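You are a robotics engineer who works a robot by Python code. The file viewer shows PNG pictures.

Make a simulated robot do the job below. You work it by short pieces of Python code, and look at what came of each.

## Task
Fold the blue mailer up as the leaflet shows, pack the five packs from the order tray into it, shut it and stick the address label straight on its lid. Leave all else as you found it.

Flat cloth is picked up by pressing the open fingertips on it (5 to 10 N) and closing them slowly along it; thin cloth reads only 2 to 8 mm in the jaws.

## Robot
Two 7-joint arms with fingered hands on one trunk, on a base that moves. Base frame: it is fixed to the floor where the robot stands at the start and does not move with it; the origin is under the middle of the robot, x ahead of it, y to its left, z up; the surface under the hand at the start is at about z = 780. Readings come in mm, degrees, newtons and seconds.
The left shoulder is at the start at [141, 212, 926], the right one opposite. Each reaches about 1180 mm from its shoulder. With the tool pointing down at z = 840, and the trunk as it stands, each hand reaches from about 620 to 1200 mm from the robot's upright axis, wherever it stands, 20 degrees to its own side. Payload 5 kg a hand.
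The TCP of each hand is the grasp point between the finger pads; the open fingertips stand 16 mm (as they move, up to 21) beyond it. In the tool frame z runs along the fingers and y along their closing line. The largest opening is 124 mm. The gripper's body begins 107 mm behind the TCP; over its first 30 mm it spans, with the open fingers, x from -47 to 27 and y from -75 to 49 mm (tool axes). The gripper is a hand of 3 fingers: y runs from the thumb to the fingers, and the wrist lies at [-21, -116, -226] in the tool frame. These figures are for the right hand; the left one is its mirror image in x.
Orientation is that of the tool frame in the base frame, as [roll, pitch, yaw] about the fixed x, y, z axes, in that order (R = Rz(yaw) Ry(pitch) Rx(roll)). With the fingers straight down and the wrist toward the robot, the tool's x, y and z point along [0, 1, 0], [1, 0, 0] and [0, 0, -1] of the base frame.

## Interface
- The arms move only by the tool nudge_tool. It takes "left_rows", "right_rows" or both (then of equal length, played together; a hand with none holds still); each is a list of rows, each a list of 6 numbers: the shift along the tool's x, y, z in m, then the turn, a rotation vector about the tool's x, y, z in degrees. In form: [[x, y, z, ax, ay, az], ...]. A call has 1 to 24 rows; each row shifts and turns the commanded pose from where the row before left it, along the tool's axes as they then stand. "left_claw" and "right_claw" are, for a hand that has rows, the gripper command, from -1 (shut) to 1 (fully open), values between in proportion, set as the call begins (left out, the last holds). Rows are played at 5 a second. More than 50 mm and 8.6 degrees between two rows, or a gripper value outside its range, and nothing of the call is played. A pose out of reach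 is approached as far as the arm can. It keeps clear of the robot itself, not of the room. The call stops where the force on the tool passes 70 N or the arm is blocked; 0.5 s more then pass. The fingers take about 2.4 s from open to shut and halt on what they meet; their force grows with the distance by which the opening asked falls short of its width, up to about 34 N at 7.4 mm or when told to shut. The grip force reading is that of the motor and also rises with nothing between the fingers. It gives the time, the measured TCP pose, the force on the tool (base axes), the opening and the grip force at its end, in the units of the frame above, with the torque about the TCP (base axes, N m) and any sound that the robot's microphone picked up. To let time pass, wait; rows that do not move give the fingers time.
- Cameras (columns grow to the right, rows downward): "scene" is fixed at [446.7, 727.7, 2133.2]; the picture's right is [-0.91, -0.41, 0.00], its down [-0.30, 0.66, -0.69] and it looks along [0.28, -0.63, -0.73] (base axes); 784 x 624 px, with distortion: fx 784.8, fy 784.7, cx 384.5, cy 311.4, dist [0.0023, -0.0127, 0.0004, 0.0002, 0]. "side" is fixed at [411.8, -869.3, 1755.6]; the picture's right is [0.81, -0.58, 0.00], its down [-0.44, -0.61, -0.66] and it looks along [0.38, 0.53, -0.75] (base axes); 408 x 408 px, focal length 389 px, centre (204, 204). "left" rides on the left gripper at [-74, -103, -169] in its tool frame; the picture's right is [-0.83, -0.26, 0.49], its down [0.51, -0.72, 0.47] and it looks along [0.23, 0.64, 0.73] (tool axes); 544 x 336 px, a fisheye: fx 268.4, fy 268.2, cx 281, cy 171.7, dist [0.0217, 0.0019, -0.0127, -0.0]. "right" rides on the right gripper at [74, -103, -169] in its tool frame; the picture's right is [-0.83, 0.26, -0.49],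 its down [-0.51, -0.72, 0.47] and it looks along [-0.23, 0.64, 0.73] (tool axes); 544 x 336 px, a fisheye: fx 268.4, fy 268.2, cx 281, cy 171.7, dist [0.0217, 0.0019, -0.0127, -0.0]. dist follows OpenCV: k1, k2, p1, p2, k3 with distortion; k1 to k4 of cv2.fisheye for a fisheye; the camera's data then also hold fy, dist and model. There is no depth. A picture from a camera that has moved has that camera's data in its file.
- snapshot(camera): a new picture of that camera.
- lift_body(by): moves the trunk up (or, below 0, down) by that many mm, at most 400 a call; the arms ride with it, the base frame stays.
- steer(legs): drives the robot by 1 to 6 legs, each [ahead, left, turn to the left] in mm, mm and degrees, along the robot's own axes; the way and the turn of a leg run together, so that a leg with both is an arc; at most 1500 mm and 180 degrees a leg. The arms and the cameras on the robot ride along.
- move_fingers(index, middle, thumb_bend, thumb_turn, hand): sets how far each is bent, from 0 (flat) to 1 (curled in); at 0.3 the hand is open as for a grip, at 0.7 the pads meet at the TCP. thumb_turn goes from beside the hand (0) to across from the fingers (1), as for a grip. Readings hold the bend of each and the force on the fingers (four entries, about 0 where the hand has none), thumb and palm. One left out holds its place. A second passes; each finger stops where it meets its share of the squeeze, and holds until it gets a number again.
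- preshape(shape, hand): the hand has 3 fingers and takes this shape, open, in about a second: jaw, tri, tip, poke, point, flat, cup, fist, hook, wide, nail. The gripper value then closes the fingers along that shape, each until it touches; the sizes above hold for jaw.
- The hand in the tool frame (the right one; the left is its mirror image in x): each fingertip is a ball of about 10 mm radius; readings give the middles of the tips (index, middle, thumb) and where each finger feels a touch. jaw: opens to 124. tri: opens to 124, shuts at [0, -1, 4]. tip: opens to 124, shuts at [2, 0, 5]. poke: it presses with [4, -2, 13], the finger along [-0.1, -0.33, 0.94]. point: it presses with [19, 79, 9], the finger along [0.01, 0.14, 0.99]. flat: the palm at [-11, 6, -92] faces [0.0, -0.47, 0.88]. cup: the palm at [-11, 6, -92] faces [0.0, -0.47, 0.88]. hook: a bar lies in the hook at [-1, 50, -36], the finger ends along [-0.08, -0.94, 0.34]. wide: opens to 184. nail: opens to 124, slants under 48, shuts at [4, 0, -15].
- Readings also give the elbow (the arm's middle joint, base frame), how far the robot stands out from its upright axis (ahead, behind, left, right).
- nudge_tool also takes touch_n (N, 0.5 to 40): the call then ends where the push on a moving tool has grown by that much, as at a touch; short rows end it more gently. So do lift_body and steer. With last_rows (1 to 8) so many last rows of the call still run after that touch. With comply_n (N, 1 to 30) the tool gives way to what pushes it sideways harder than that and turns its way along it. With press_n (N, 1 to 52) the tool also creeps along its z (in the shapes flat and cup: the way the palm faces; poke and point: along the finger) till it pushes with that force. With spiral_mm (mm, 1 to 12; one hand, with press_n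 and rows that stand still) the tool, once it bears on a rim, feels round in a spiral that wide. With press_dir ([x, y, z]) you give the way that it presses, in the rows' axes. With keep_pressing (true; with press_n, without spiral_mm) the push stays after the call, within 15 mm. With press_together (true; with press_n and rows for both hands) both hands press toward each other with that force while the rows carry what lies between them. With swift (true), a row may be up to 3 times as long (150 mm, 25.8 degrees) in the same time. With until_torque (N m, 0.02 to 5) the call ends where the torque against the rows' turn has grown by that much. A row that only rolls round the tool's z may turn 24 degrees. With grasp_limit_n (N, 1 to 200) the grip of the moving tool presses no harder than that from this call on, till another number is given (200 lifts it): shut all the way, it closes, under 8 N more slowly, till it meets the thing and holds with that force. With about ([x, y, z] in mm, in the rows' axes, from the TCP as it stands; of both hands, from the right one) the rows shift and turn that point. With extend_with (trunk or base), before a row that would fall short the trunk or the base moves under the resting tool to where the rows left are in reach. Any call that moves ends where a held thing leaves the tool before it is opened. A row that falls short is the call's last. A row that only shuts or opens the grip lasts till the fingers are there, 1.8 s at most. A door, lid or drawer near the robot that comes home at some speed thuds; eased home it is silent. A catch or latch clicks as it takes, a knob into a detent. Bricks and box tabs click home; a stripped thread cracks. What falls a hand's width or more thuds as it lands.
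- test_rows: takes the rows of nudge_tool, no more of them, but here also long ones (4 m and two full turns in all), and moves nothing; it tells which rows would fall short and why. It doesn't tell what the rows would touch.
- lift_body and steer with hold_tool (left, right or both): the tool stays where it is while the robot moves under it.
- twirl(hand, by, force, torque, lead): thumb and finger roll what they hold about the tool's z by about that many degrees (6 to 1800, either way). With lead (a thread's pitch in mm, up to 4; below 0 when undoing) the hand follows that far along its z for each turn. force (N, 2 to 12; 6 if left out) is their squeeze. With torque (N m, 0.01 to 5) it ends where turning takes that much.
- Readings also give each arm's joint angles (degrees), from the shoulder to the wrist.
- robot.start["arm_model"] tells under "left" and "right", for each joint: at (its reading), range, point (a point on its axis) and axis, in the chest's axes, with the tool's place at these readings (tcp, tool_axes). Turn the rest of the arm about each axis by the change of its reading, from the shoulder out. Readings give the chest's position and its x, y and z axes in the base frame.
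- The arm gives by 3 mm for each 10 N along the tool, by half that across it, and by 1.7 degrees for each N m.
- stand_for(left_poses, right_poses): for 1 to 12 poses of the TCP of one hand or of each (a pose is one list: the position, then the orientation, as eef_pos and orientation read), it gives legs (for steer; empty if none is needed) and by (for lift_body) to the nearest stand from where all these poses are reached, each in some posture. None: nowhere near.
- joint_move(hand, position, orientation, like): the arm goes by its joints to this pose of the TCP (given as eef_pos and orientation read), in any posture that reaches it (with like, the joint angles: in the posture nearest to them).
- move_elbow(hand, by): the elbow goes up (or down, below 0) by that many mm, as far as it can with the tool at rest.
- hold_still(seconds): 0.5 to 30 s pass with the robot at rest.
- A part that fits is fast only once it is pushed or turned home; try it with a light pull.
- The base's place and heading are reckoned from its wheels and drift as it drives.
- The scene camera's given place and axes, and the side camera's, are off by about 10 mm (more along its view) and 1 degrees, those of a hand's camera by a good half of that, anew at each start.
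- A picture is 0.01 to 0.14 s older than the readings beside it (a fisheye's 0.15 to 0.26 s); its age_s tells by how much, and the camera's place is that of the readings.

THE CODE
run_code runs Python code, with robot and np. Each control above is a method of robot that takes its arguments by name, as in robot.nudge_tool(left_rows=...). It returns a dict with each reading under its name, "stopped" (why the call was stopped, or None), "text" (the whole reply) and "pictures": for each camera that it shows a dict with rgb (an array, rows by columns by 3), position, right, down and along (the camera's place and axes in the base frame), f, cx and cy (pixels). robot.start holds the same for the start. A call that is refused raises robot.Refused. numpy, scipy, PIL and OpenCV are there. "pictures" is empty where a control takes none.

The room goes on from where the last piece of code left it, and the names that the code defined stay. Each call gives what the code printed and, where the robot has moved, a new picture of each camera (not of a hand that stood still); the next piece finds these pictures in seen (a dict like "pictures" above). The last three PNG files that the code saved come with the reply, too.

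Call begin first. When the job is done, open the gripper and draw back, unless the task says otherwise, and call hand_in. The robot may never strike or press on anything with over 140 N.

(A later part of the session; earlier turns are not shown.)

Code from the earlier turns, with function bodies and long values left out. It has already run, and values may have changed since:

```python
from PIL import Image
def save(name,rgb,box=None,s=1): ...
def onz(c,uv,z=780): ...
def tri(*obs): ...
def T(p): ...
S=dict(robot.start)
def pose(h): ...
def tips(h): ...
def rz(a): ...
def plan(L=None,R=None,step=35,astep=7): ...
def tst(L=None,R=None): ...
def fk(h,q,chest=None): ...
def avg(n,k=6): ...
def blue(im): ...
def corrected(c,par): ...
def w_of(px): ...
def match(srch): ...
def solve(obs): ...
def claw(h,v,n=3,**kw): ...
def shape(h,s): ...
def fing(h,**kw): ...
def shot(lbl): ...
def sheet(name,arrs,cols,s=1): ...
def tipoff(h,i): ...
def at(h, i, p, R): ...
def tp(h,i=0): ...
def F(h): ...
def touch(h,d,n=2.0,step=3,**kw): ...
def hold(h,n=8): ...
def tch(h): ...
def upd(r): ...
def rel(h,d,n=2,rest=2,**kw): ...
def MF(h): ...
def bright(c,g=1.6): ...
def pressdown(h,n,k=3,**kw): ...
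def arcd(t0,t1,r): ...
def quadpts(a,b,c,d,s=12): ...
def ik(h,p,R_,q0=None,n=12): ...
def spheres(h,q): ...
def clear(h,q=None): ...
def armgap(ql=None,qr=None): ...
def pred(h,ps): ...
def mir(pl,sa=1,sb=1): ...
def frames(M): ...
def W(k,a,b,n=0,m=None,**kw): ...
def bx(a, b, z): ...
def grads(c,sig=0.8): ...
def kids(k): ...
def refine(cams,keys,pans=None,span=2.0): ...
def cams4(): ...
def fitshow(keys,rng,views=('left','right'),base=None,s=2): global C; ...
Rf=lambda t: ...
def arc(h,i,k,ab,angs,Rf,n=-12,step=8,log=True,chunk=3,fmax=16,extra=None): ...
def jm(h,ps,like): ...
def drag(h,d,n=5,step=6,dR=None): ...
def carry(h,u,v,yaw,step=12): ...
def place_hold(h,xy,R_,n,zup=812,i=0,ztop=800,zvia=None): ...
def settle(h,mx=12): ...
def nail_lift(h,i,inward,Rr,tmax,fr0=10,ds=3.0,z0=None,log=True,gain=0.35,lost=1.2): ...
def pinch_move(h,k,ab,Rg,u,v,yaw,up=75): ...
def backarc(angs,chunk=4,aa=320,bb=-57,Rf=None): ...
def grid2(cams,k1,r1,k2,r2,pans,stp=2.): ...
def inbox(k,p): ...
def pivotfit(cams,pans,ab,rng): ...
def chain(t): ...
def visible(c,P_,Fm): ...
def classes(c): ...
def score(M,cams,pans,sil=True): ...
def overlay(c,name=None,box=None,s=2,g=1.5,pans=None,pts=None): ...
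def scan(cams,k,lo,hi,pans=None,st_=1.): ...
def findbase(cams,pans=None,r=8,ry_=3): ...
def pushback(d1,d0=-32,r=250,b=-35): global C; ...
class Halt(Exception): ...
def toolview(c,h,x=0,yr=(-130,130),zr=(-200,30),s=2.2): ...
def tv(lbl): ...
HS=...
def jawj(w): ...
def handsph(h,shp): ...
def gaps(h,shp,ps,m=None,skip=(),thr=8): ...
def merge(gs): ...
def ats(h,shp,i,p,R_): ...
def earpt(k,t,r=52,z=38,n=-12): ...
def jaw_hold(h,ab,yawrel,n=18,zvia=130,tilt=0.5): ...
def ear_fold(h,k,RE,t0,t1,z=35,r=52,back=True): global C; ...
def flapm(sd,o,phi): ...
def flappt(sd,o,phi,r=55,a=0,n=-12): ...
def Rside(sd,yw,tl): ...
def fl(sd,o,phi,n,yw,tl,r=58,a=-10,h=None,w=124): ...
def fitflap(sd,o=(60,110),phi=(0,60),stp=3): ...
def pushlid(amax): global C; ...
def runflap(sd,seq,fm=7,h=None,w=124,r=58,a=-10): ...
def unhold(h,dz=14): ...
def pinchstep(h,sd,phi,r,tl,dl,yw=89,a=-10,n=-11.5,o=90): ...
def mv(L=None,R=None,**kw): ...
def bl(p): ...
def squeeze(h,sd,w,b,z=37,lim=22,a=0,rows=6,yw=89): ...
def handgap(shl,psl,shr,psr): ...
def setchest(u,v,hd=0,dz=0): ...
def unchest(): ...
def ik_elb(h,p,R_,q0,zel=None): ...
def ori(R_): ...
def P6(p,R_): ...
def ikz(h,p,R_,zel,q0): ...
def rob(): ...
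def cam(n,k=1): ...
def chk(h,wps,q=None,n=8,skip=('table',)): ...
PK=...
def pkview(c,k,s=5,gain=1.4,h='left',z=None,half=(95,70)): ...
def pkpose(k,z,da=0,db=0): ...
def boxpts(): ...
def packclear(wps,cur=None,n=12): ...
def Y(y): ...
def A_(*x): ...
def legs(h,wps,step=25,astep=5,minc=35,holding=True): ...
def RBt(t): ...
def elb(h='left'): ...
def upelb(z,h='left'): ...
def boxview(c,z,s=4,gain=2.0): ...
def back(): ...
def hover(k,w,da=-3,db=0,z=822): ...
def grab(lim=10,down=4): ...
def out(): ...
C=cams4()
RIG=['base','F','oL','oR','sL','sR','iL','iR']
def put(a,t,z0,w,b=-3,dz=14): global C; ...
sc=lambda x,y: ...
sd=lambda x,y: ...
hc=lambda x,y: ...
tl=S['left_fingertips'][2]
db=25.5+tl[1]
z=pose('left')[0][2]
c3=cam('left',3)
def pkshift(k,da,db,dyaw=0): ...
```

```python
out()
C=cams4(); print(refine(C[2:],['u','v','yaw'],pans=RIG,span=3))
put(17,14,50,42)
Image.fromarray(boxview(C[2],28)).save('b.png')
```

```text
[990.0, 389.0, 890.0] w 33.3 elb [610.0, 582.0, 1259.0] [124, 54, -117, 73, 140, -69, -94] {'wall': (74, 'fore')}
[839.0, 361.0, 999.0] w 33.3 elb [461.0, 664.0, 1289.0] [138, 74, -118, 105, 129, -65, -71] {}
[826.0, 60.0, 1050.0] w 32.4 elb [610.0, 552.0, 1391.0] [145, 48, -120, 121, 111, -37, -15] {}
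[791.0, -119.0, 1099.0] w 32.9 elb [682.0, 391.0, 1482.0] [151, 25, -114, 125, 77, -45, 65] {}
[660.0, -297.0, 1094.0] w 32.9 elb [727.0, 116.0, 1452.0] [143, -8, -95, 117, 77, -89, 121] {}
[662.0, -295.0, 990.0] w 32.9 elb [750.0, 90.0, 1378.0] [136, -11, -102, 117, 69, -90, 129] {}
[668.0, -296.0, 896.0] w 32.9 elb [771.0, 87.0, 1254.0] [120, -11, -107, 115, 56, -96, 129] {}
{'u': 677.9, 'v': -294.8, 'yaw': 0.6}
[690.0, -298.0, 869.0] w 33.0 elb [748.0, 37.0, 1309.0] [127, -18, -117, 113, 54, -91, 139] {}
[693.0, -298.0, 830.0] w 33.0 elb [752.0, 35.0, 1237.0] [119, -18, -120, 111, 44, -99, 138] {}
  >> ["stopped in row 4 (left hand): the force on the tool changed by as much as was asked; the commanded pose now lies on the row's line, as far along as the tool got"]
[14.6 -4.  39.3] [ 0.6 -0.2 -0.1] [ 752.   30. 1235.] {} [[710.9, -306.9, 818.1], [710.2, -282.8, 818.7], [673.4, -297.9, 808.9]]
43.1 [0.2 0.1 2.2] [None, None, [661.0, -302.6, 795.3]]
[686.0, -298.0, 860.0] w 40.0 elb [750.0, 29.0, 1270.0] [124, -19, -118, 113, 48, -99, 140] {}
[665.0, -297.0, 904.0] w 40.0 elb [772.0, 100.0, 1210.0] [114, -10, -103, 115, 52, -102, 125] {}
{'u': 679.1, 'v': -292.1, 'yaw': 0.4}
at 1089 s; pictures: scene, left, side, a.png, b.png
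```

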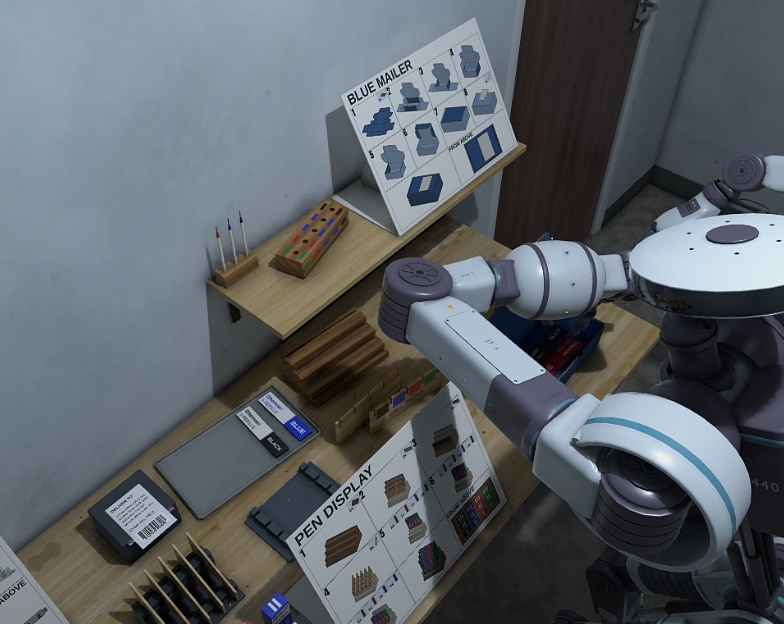

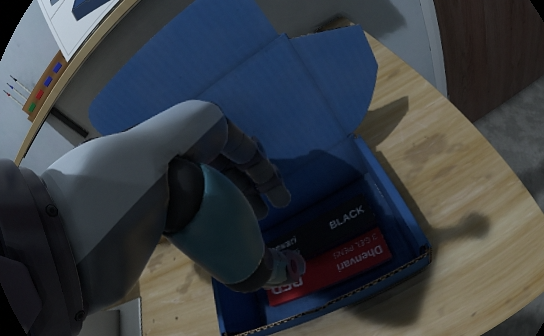

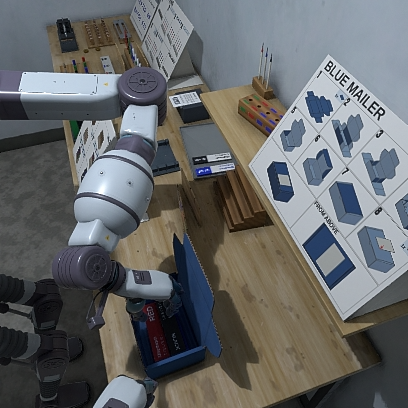

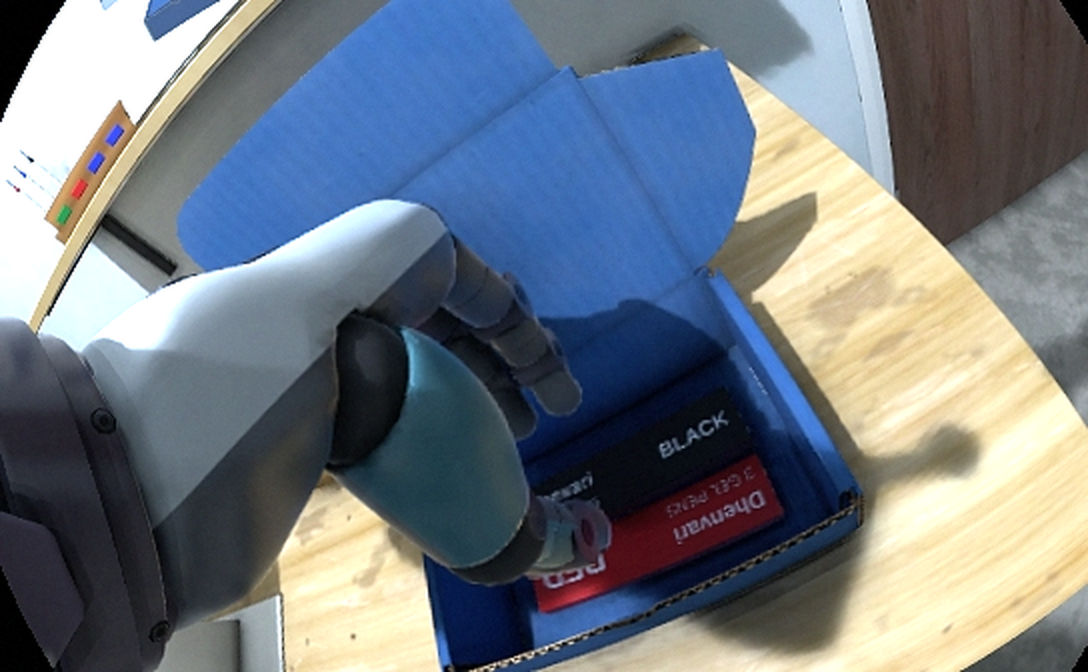

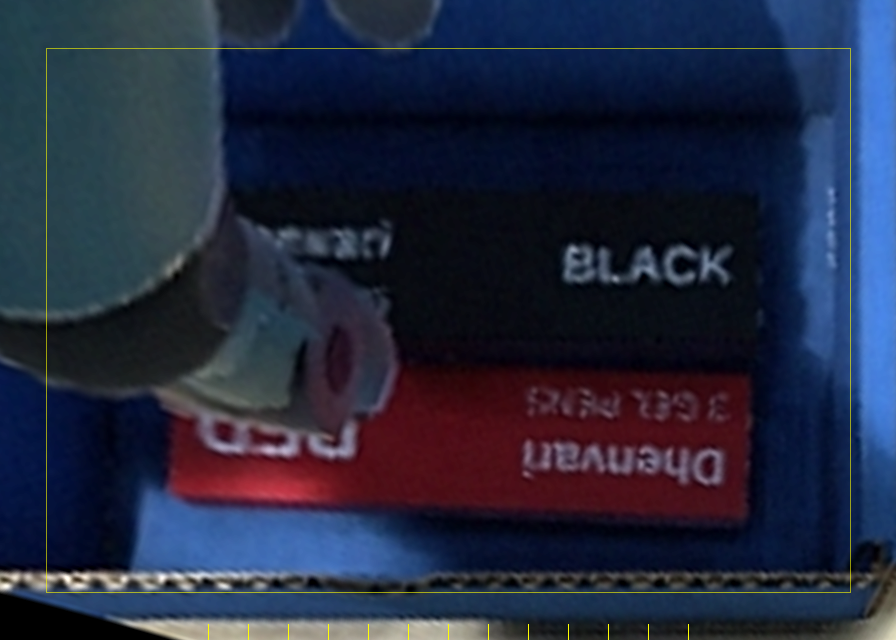

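```python
back()
PK['kr']['v']+=2
chk('left',[pkpose('kr',836,-3),pkpose('kr',800,-3)])
c3=hover('kr',37,db=0,z=818)
```

```text
[662.0, -298.0, 1096.0] w 40.0 elb [755.0, 123.0, 1387.0] [134, -7, -90, 117, 72, -98, 118] {}
[789.0, -117.0, 1099.0] w 40.0 elb [724.0, 422.0, 1348.0] [132, 30, -93, 126, 72, -64, 58] {}
[825.0, 58.0, 1051.0] w 40.0 elb [619.0, 574.0, 1268.0] [124, 53, -92, 122, 100, -54, -8] {}
[839.0, 362.0, 1000.0] w 40.0 elb [460.0, 666.0, 1278.0] [132, 74, -111, 105, 127, -67, -70] {}
[989.0, 389.0, 890.0] w 40.0 elb [607.0, 581.0, 1256.0] [121, 54, -115, 73, 139, -69, -94] {'wall': (77, 'fore')}
[1013.0, 278.0, 836.0] q [117, 45, -115, 71, 139, -62, -92] elb [665.0, 526.0, 1232.0] e0 {'wall': (47, 'fore'), 'shelf': (77, 'hand')}
[1013.0, 278.0, 800.0] q [113, 43, -115, 69, 140, -61, -95] elb [670.0, 519.0, 1212.0] e0 {'shelf': (81, 'hand'), 'wall': (47, 'fore'), 'stairs': (81, 'hand')}
[ 670.  522. 1225.] {'stairs': (89, 'hand'), 'wall': (47, 'fore')} 38.2
at 1106 s; pictures: scene, left, side, a.png
```

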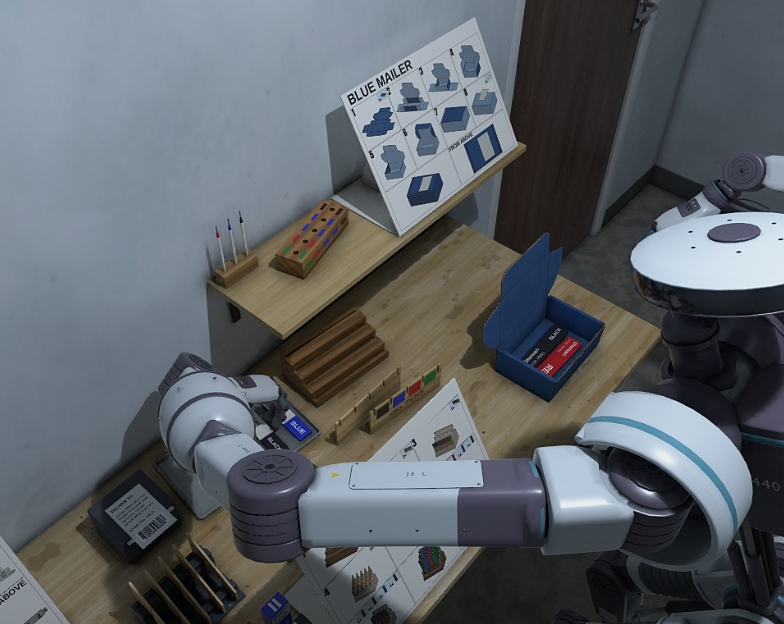

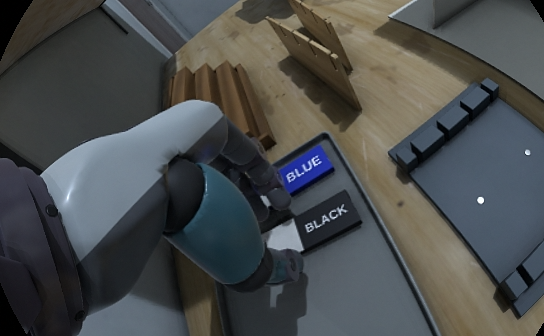

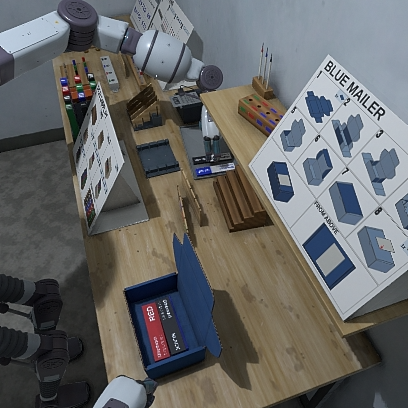

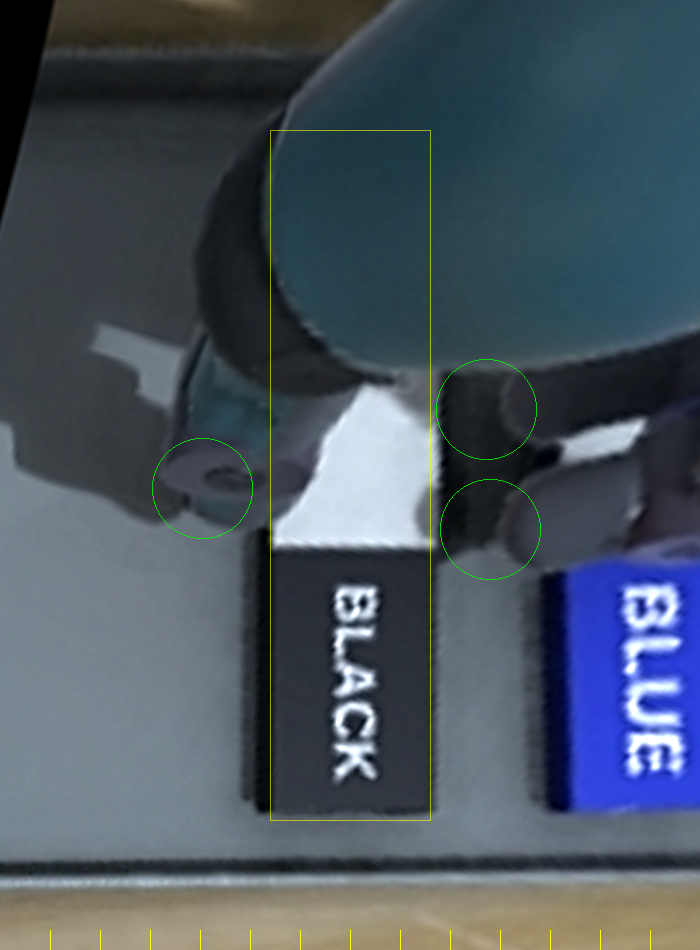

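```python
pkshift('kr',1.5,-0.7)
mv(L=[pkpose('kr',808,-3,0),pkpose('kr',802.5,-3,1)],step=4,quiet=True); print(F('left'),tch('left'))
r=touch('left',[0,0,-4],3,step=1.3); print(pose('left')[0].round(1),F('left'),tch('left'))
mv(L=[pose('left')[0]+[0,0,-0.8]],quiet=True); print(F('left'),tips('left').round(1))
claw('left',-1,6,grasp_limit_n=9); print('w',S['left_width'],F('left'),tch('left'),S['left_finger forces'])
mv(L=[pose('left')[0]+[0,8,18]],step=5,quiet=True); print('w',S['left_width'],S['left_finger forces'],tch('left'),tips('left').round(1),elb().round(),clear('left'))
```

```text
[-0.4  0.1 -0.8] None
  >> ["stopped in row 4 (left hand): the force on the tool changed by as much as was asked; the commanded pose now lies on the row's line, as far along as the tool got"]
[1014.6  277.2  799.8] [-0.3  0.1  0.2] [[996.4, 251.2, 784.1], None, None]
[0.1 0.8 2.1] [[1002.8  250.7  795.5]
 [1026.5  247.7  794.7]
 [1019.8  306.3  797.1]]
w 29.0 [1.2 0.4 1.7] [[1003.8, 263.5, 790.5], [1028.2, 259.9, 790.9], [1016.9, 297.1, 790.9]] [2.2, 1.4, 0.0, 0.0, 4.3, 0.0]
  >> ['stopped in row 4 (left hand): the held thing left the tool; the commanded pose is now the measured one']
Traceback (most recent call last):
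  File "code134", line 6, in <module>
    mv(L=[pose('left')[0]+[0,8,18]],step=5,quiet=True); print('w',S['left_width'],S['left_finger forces'],tch('left'),tips('left').round(1),elb().round(),clear('left'))
    ~~^^^^^^^^^^^^^^^^^^^^^^^^^^^^^^^^^^^^^^^^^^^^^^^^
  File "code74", line 7, in mv
    if (r['stopped'] and 'touch_n' not in kw) or 'out of reach' in r['text']: raise Halt(r['stopped'] or 'reach')
                                                                              ^^^^^^^^^^^^^^^^^^^^^^^^^^^^^^^^^^^
Halt: stopped in row 4 (left hand): the held thing left the tool; the commanded pose is now the measured one
at 1113 s; pictures: scene, left, side
```

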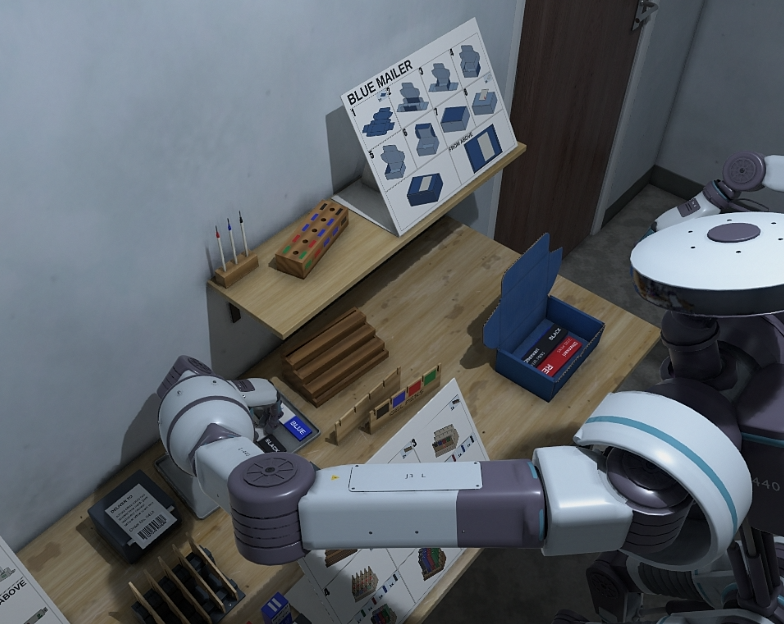

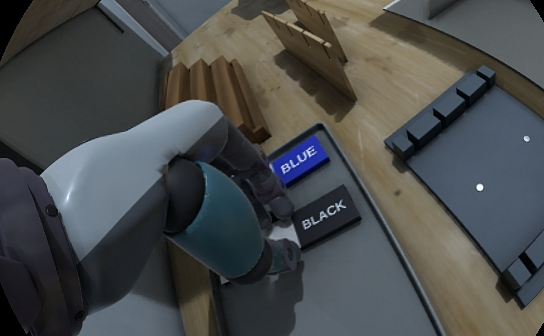

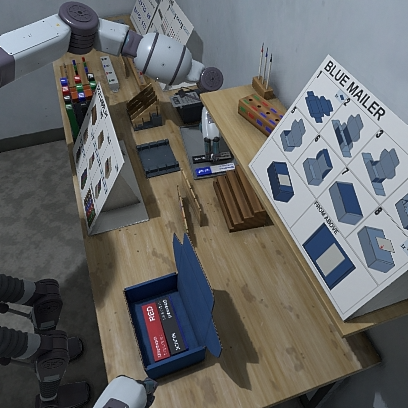

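```python
mv(L=[pkpose('kr',835,0,8)],step=10,quiet=True)
shape('left','nail'); print(S['left_width'],S['left_fingertips'])
claw('left',42/62-1,7,grasp_limit_n=200); print(S['left_width'],S['left_fingertips'],S['left_bend'])
c3=cam('left',3); PK['kr']['z']=791; PK['br']['z']=791
sheet('a.png',[pkview(c3,'kr')],1); save('b.png',bright(c3,1.5),(150,100,420,336),4)
```

```text
119.0 [[-0.8, 69.7, 3.4], [12.3, -4.8, -55.3], [0.2, -68.2, 3.8]]
42.3 [[-4.4, 31.2, -15.3], [13.7, -3.7, -56.6], [-2.1, -32.3, -15.6]] [0.67, 0.93, 0.48, 1.0]
at 1119 s; pictures: scene, left, side, a.png, b.png
```

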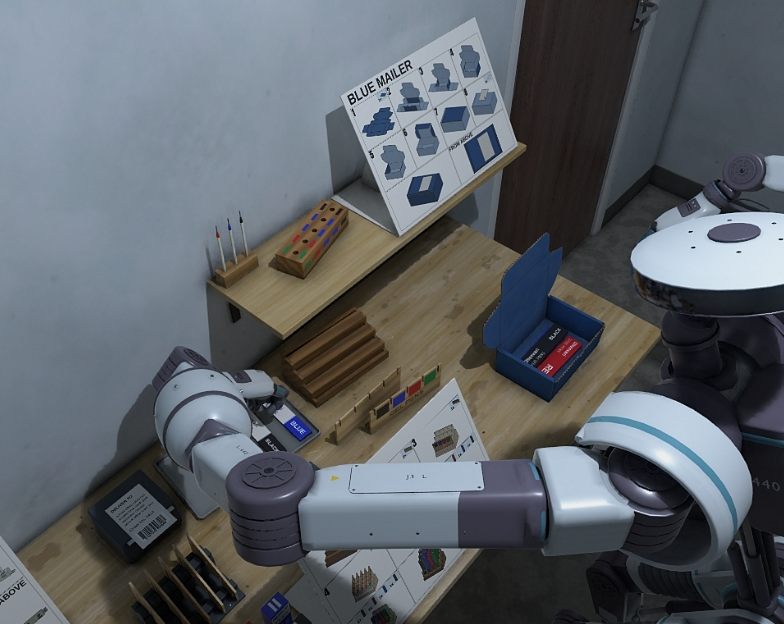

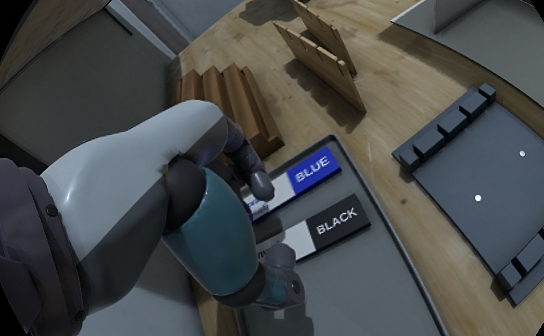

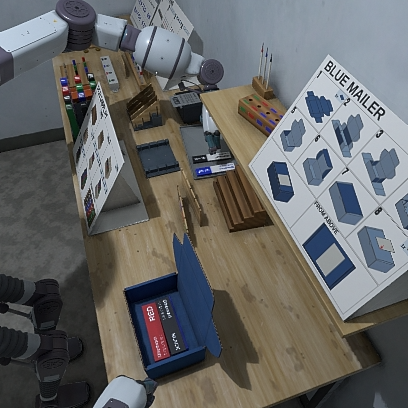

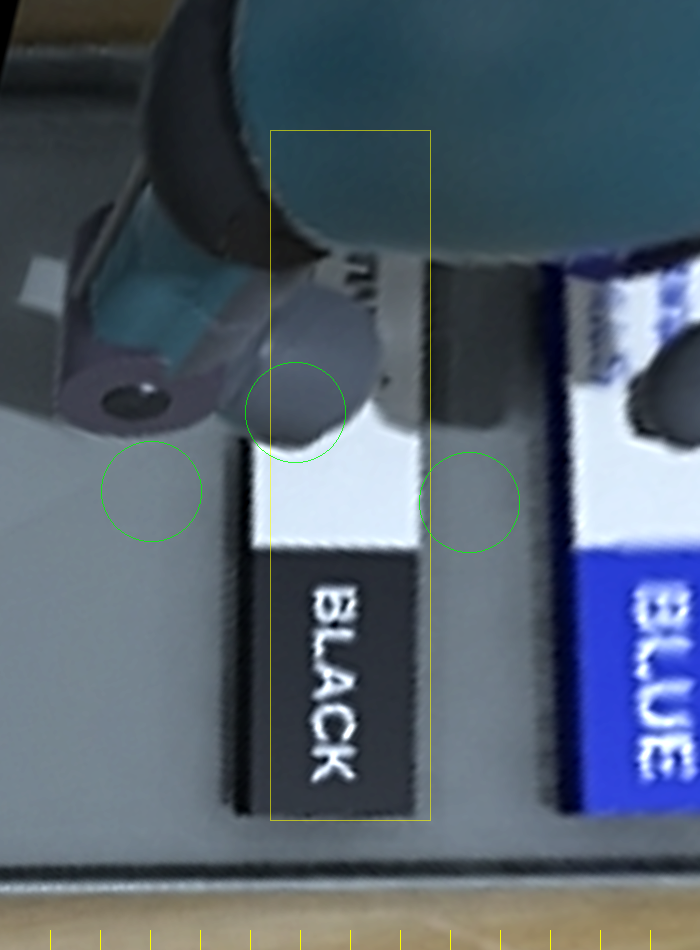

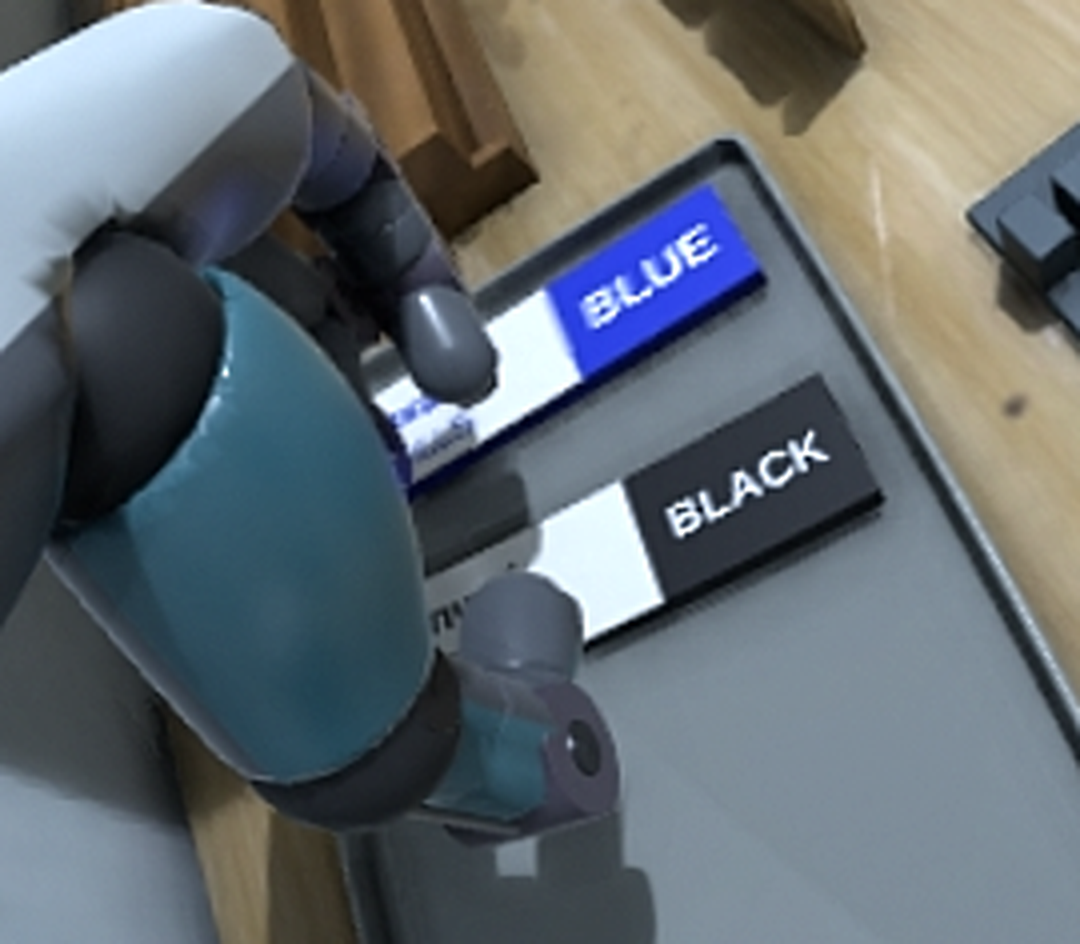

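```python
pkshift('kr',1.3,2.7,-0.5)
def nailpick(k,db=0,lim=5):
    mv(L=[pkpose(k,800,3.2,db),pkpose(k,787,3.2,db)],step=8,quiet=True); print(F('left'),tch('left'),tips('left').round(1),elb().round(),clear('left'))
    r=touch('left',[0,0,-12],2,step=2); print(pose('left')[0].round(1),F('left'),tch('left'))
    r=upd(robot.nudge_tool(left_rows=[[0]*6]*3,press_n=3)); print(pose('left')[0].round(1),F('left'),tch('left'))
    r=upd(robot.nudge_tool(left_rows=[[0]*6]*4,left_claw=-1,grasp_limit_n=lim,press_n=3)); print('w',S['left_width'],pose('left')[0].round(1),F('left'),tch('left'),S['left_finger forces'])
    mv(L=[pose('left')[0]+[0,0,24]],step=8,quiet=True); print('w',S['left_width'],S['left_finger forces'],tch('left'),tips('left').round(1),elb().round(),clear('left'))
nailpick('kr')
c3=cam('left',3); save('b.png',bright(c3,1.5),(150,100,420,336),4)
```

```text
[-0.1 -0.   0.2] None [[1013.5  249.1  802.6]
 [1036.9  280.9  843.7]
 [1025.5  311.5  802.7]] [ 681.  509. 1202.] {'penleaf': (80, 'fore'), 'stairs': (75, 'hand'), 'table': (72, 'hand'), 'wall': (35, 'fore')}
  >> ["stopped in row 5 (left hand): the force on the tool changed by as much as was asked; the commanded pose now lies on the row's line, as far along as the tool got"]
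[1023.5  277.8  780.8] [0.6 0.1 1.9] [[1013.6, 233.1, 791.6], None, None]
[1023.4  278.   780.3] [-0.1  0.4  4.8] [[1015.4, 231.7, 791.9], None, None]
w 27.9 [1023.5  277.5  781.1] [-0.5  0.6  2.8] [[1018.3, 262.3, 790.6], None, [1025.6, 293.9, 790.2]] [6.0, 0.0, 0.0, 0.0, 5.2, 0.0]
w 27.4 [4.3, 0.0, 0.0, 0.0, 4.5, 0.1] [[1019.9, 261.9, 813.0], None, [1027.0, 296.0, 811.7]] [[1016.   255.4  819.1]
 [1036.7  279.8  874.1]
 [1024.   302.9  821. ]] [ 673.  513. 1206.] {'penleaf': (85, 'fore'), 'stairs': (82, 'hand'), 'table': (89, 'hand'), 'wall': (35, 'fore')}
at 1126 s; pictures: scene, left, side, b.png
```

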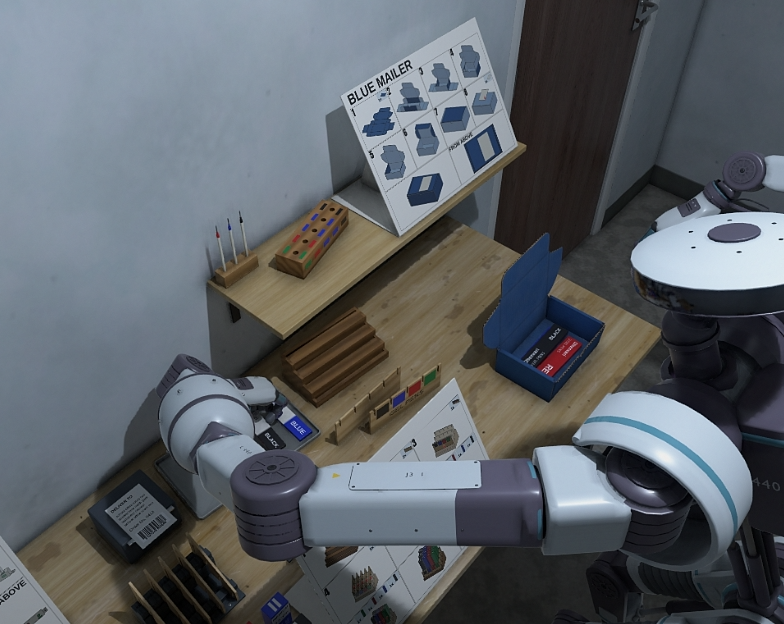

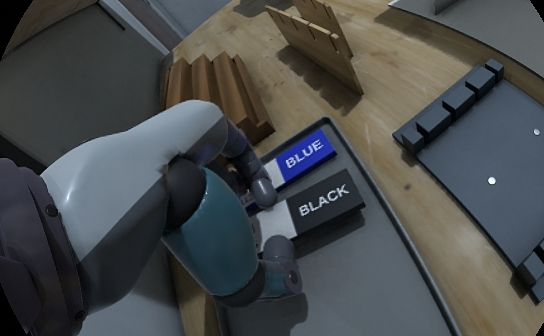

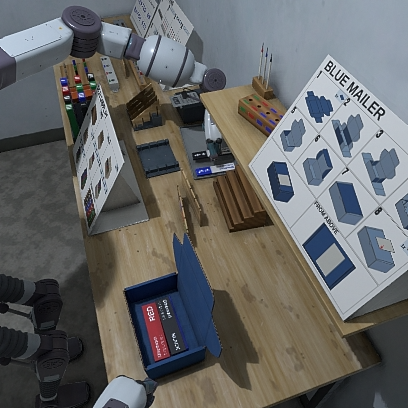

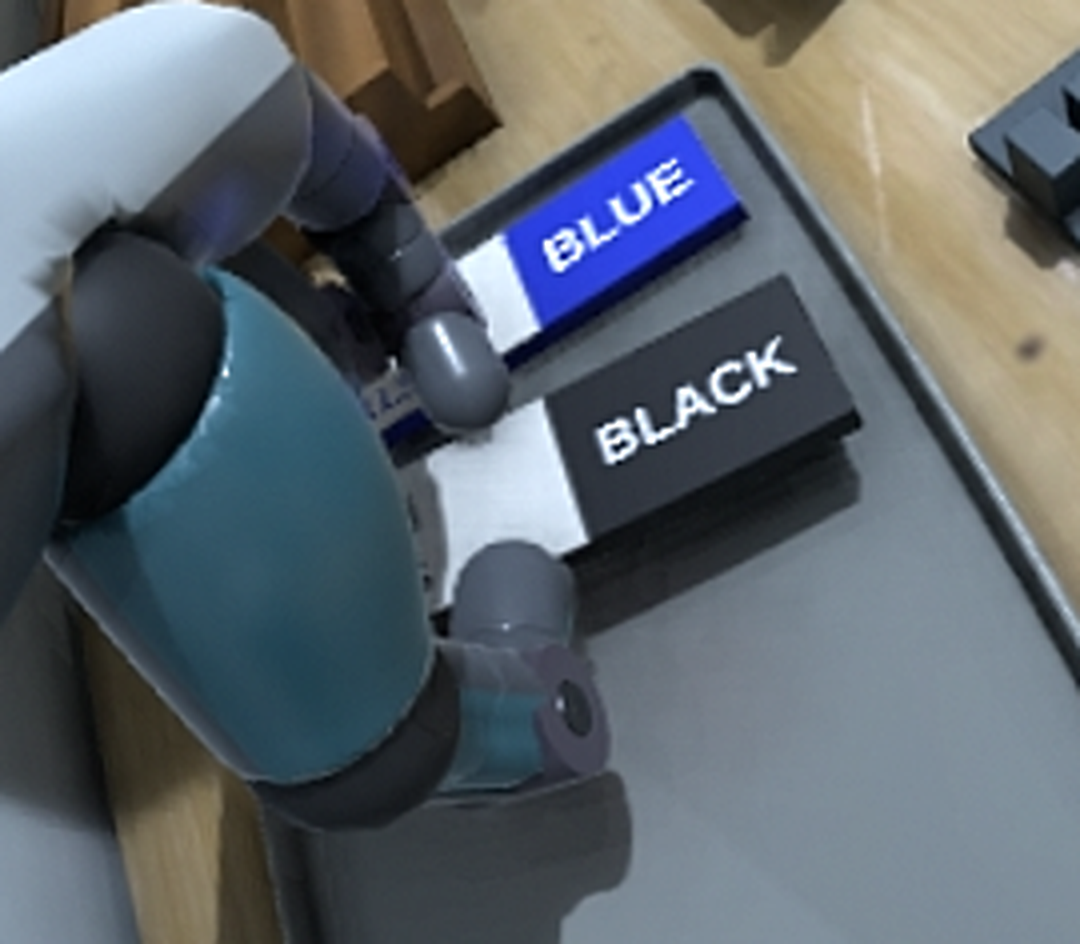

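```python
pkshift('kr',0,65,1.5)
mv(L=[pkpose('kr',792,3.2,0)],step=10,quiet=True); print(S['left_width'],tch('left'),tips('left').round(1))
r=touch('left',[0,0,-14],1.5,step=2); print(pose('left')[0].round(1),F('left'),tch('left'))
claw('left',42/62-1,4); 
r=touch('left',[0,0,-8],2,step=2); print(pose('left')[0].round(1),F('left'),tch('left'),tips('left').round(1))
c3=cam('left',3); sheet('a.png',[pkview(c3,'kr')],1)
```

```text
27.4 [[1029.3, 328.8, 800.3], None, [1034.8, 362.7, 798.1]] [[1025.4  322.6  805.7]
 [1045.3  347.4  860.8]
 [1032.   370.3  807.8]]
  >> ["stopped in row 6 (left hand): the force on the tool changed by as much as was asked; the commanded pose now lies on the row's line, as far along as the tool got"]
[1032.1  344.6  783. ] [ 0.3 -0.4  0.1] [[1028.9, 328.1, 791.9], None, [1035.0, 362.4, 790.1]]
  >> ["stopped in row 4 (left hand): the force on the tool changed by as much as was asked; the commanded pose now lies on the row's line, as far along as the tool got"]
[1032.9  343.   779.2] [0.5 0.3 0.5] None [[1024.9  313.1  793.9]
 [1046.6  345.3  836.3]
 [1033.5  374.7  794.9]]
at 1133 s; pictures: scene, left, side, a.png
```

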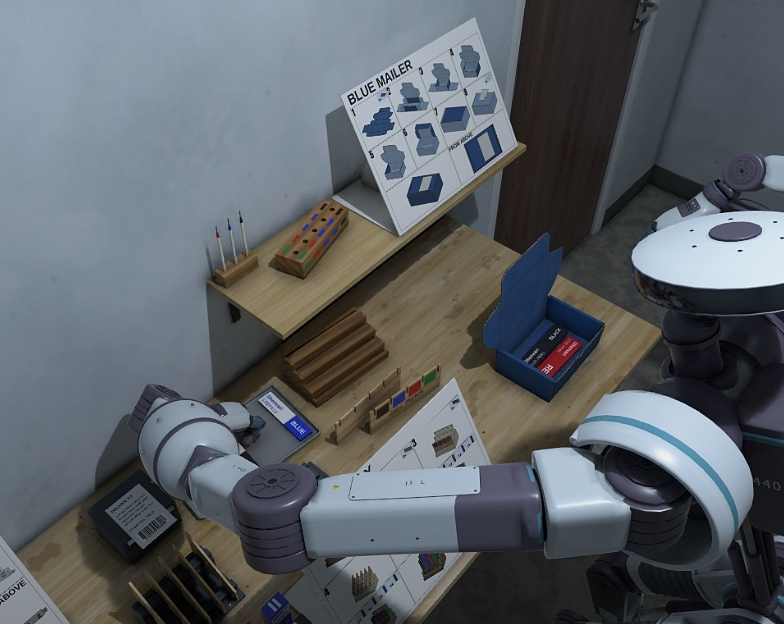

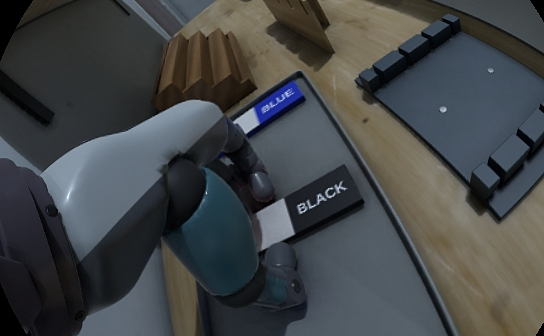

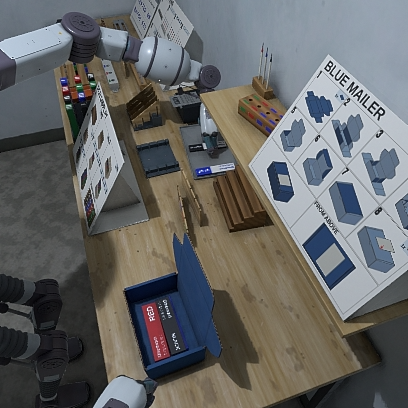

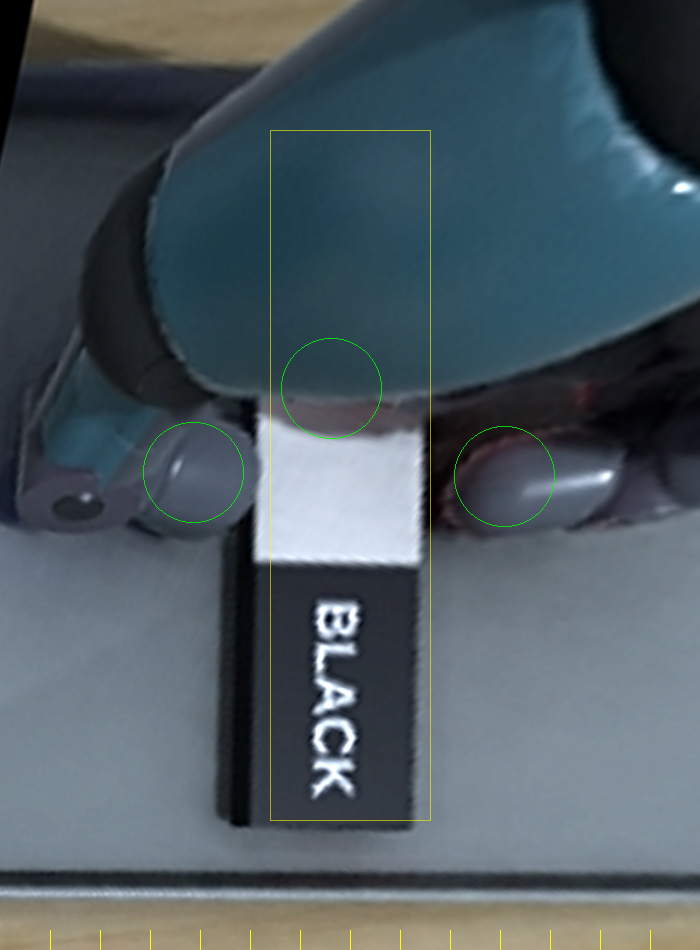

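```python
pkshift('kr',-1.5,2.6,-0.5)
mv(L=[pkpose('kr',779.8,3.2,0)],step=3,quiet=True)
r=upd(robot.nudge_tool(left_rows=[[0]*6]*3,press_n=3)); print(pose('left')[0].round(1),F('left'),tch('left'))
r=upd(robot.nudge_tool(left_rows=[[0]*6]*4,left_claw=-1,grasp_limit_n=5,press_n=3)); print('w',S['left_width'],pose('left')[0].round(1),F('left'),tch('left'),S['left_finger forces'])
mv(L=[pose('left')[0]+[0,0,20]],step=7,quiet=True); print('w',S['left_width'],S['left_finger forces'],tch('left'),tips('left').round(1))
ca=cam('left',2)
p=pose('left')[0]
mv(L=[p+[0,25,15],p,p+[0,25,15],p,p+[-20,0,15],p+[0,0,10]],step=40,quiet=True); hold_=upd(robot.hold_still(seconds=3)); print('w',S['left_width'],S['left_finger forces'],tch('left'),tips('left').round(1))
cb=cam('left',2); sheet('b.png',[bright(c,1.5)[130:320,190:400] for c in(ca,cb)],2,3)
```

```text
[1030.1  347.5  779.2] [-0.5 -0.5  2.8] [[1017.3, 322.8, 784.1], None, None]
w 28.8 [1029.6  347.2  779.3] [ 0.  -0.5  2.9] [[1021.1, 331.5, 789.0], None, [1028.9, 366.3, 793.0]] [6.1, 0.0, 0.0, 0.0, 4.6, 0.0]
w 27.0 [4.8, 0.0, 0.0, 0.0, 4.8, 0.0] [[1024.0, 330.8, 809.7], None, [1030.2, 364.3, 809.5]] [[1021.9  323.7  812.4]
 [1043.3  347.1  868.1]
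 [1030.1  372.4  815. ]]
w 26.6 [4.6, 0.1, 0.0, 0.2, 4.7, 0.0] [[1023.0, 331.2, 818.6], None, [1029.2, 363.7, 819.1]] [[1021.4  323.6  822. ]
 [1043.1  347.   877.5]
 [1029.6  372.2  824.5]]
at 1142 s; pictures: scene, left, side, b.png
```

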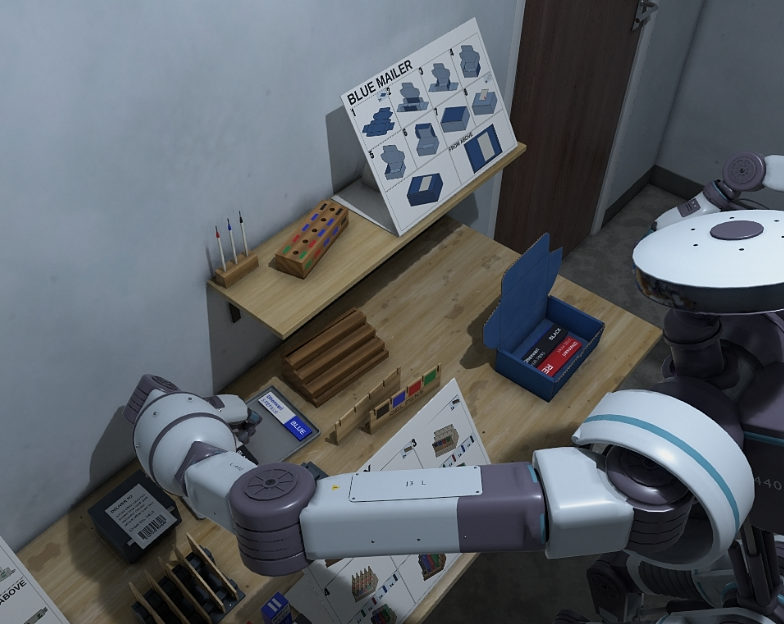

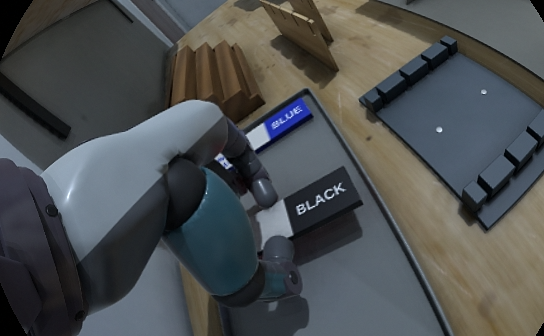

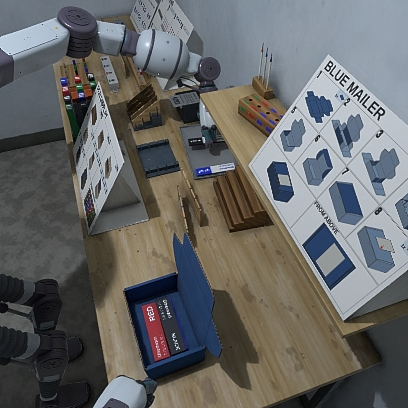

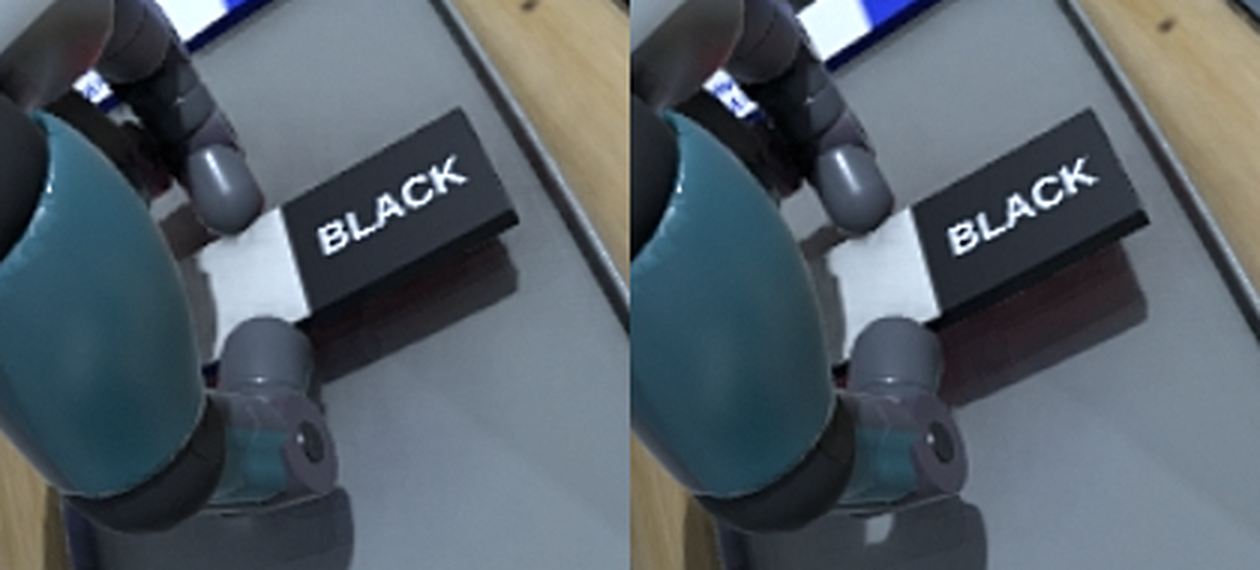

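```python
out()
C=cams4(); print(refine(C[2:],['u','v','yaw'],pans=RIG,span=3),tch('left'))
overlay(C[3],'b.png',box=(120,0,420,220),s=4,g=2); print([ (k) for k in HS.keys()] if isinstance(HS,dict) else type(HS))
```

```text
[992.0, 389.0, 890.0] w 26.6 elb [607.0, 579.0, 1249.0] [120, 54, -113, 72, 138, -70, -94] {'wall': (73, 'fore')}
[839.0, 361.0, 1000.0] w 26.6 elb [464.0, 661.0, 1280.0] [135, 74, -114, 105, 128, -66, -70] {}
[823.0, 59.0, 1050.0] w 26.5 elb [608.0, 556.0, 1378.0] [144, 49, -118, 122, 110, -39, -13] {}
[792.0, -119.0, 1099.0] w 26.5 elb [679.0, 390.0, 1482.0] [151, 25, -114, 125, 76, -44, 64] {}
[660.0, -296.0, 1096.0] w 26.6 elb [727.0, 117.0, 1454.0] [144, -7, -95, 118, 78, -88, 121] {}
[661.0, -297.0, 990.0] w 26.6 elb [761.0, 93.0, 1342.0] [130, -10, -100, 117, 66, -95, 128] {}
[664.0, -294.0, 894.0] w 26.0 elb [770.0, 83.0, 1264.0] [121, -12, -108, 115, 57, -95, 131] {}
{'u': 681.4, 'v': -290.9, 'yaw': 0.3} [[680.9, -295.8, 904.2], None, [646.4, -293.1, 903.4]]
['jaw124', 'jaw37', 'jaw0', 'poke', 'point', 'tip124']
at 1162 s; pictures: scene, left, side, b.png
```

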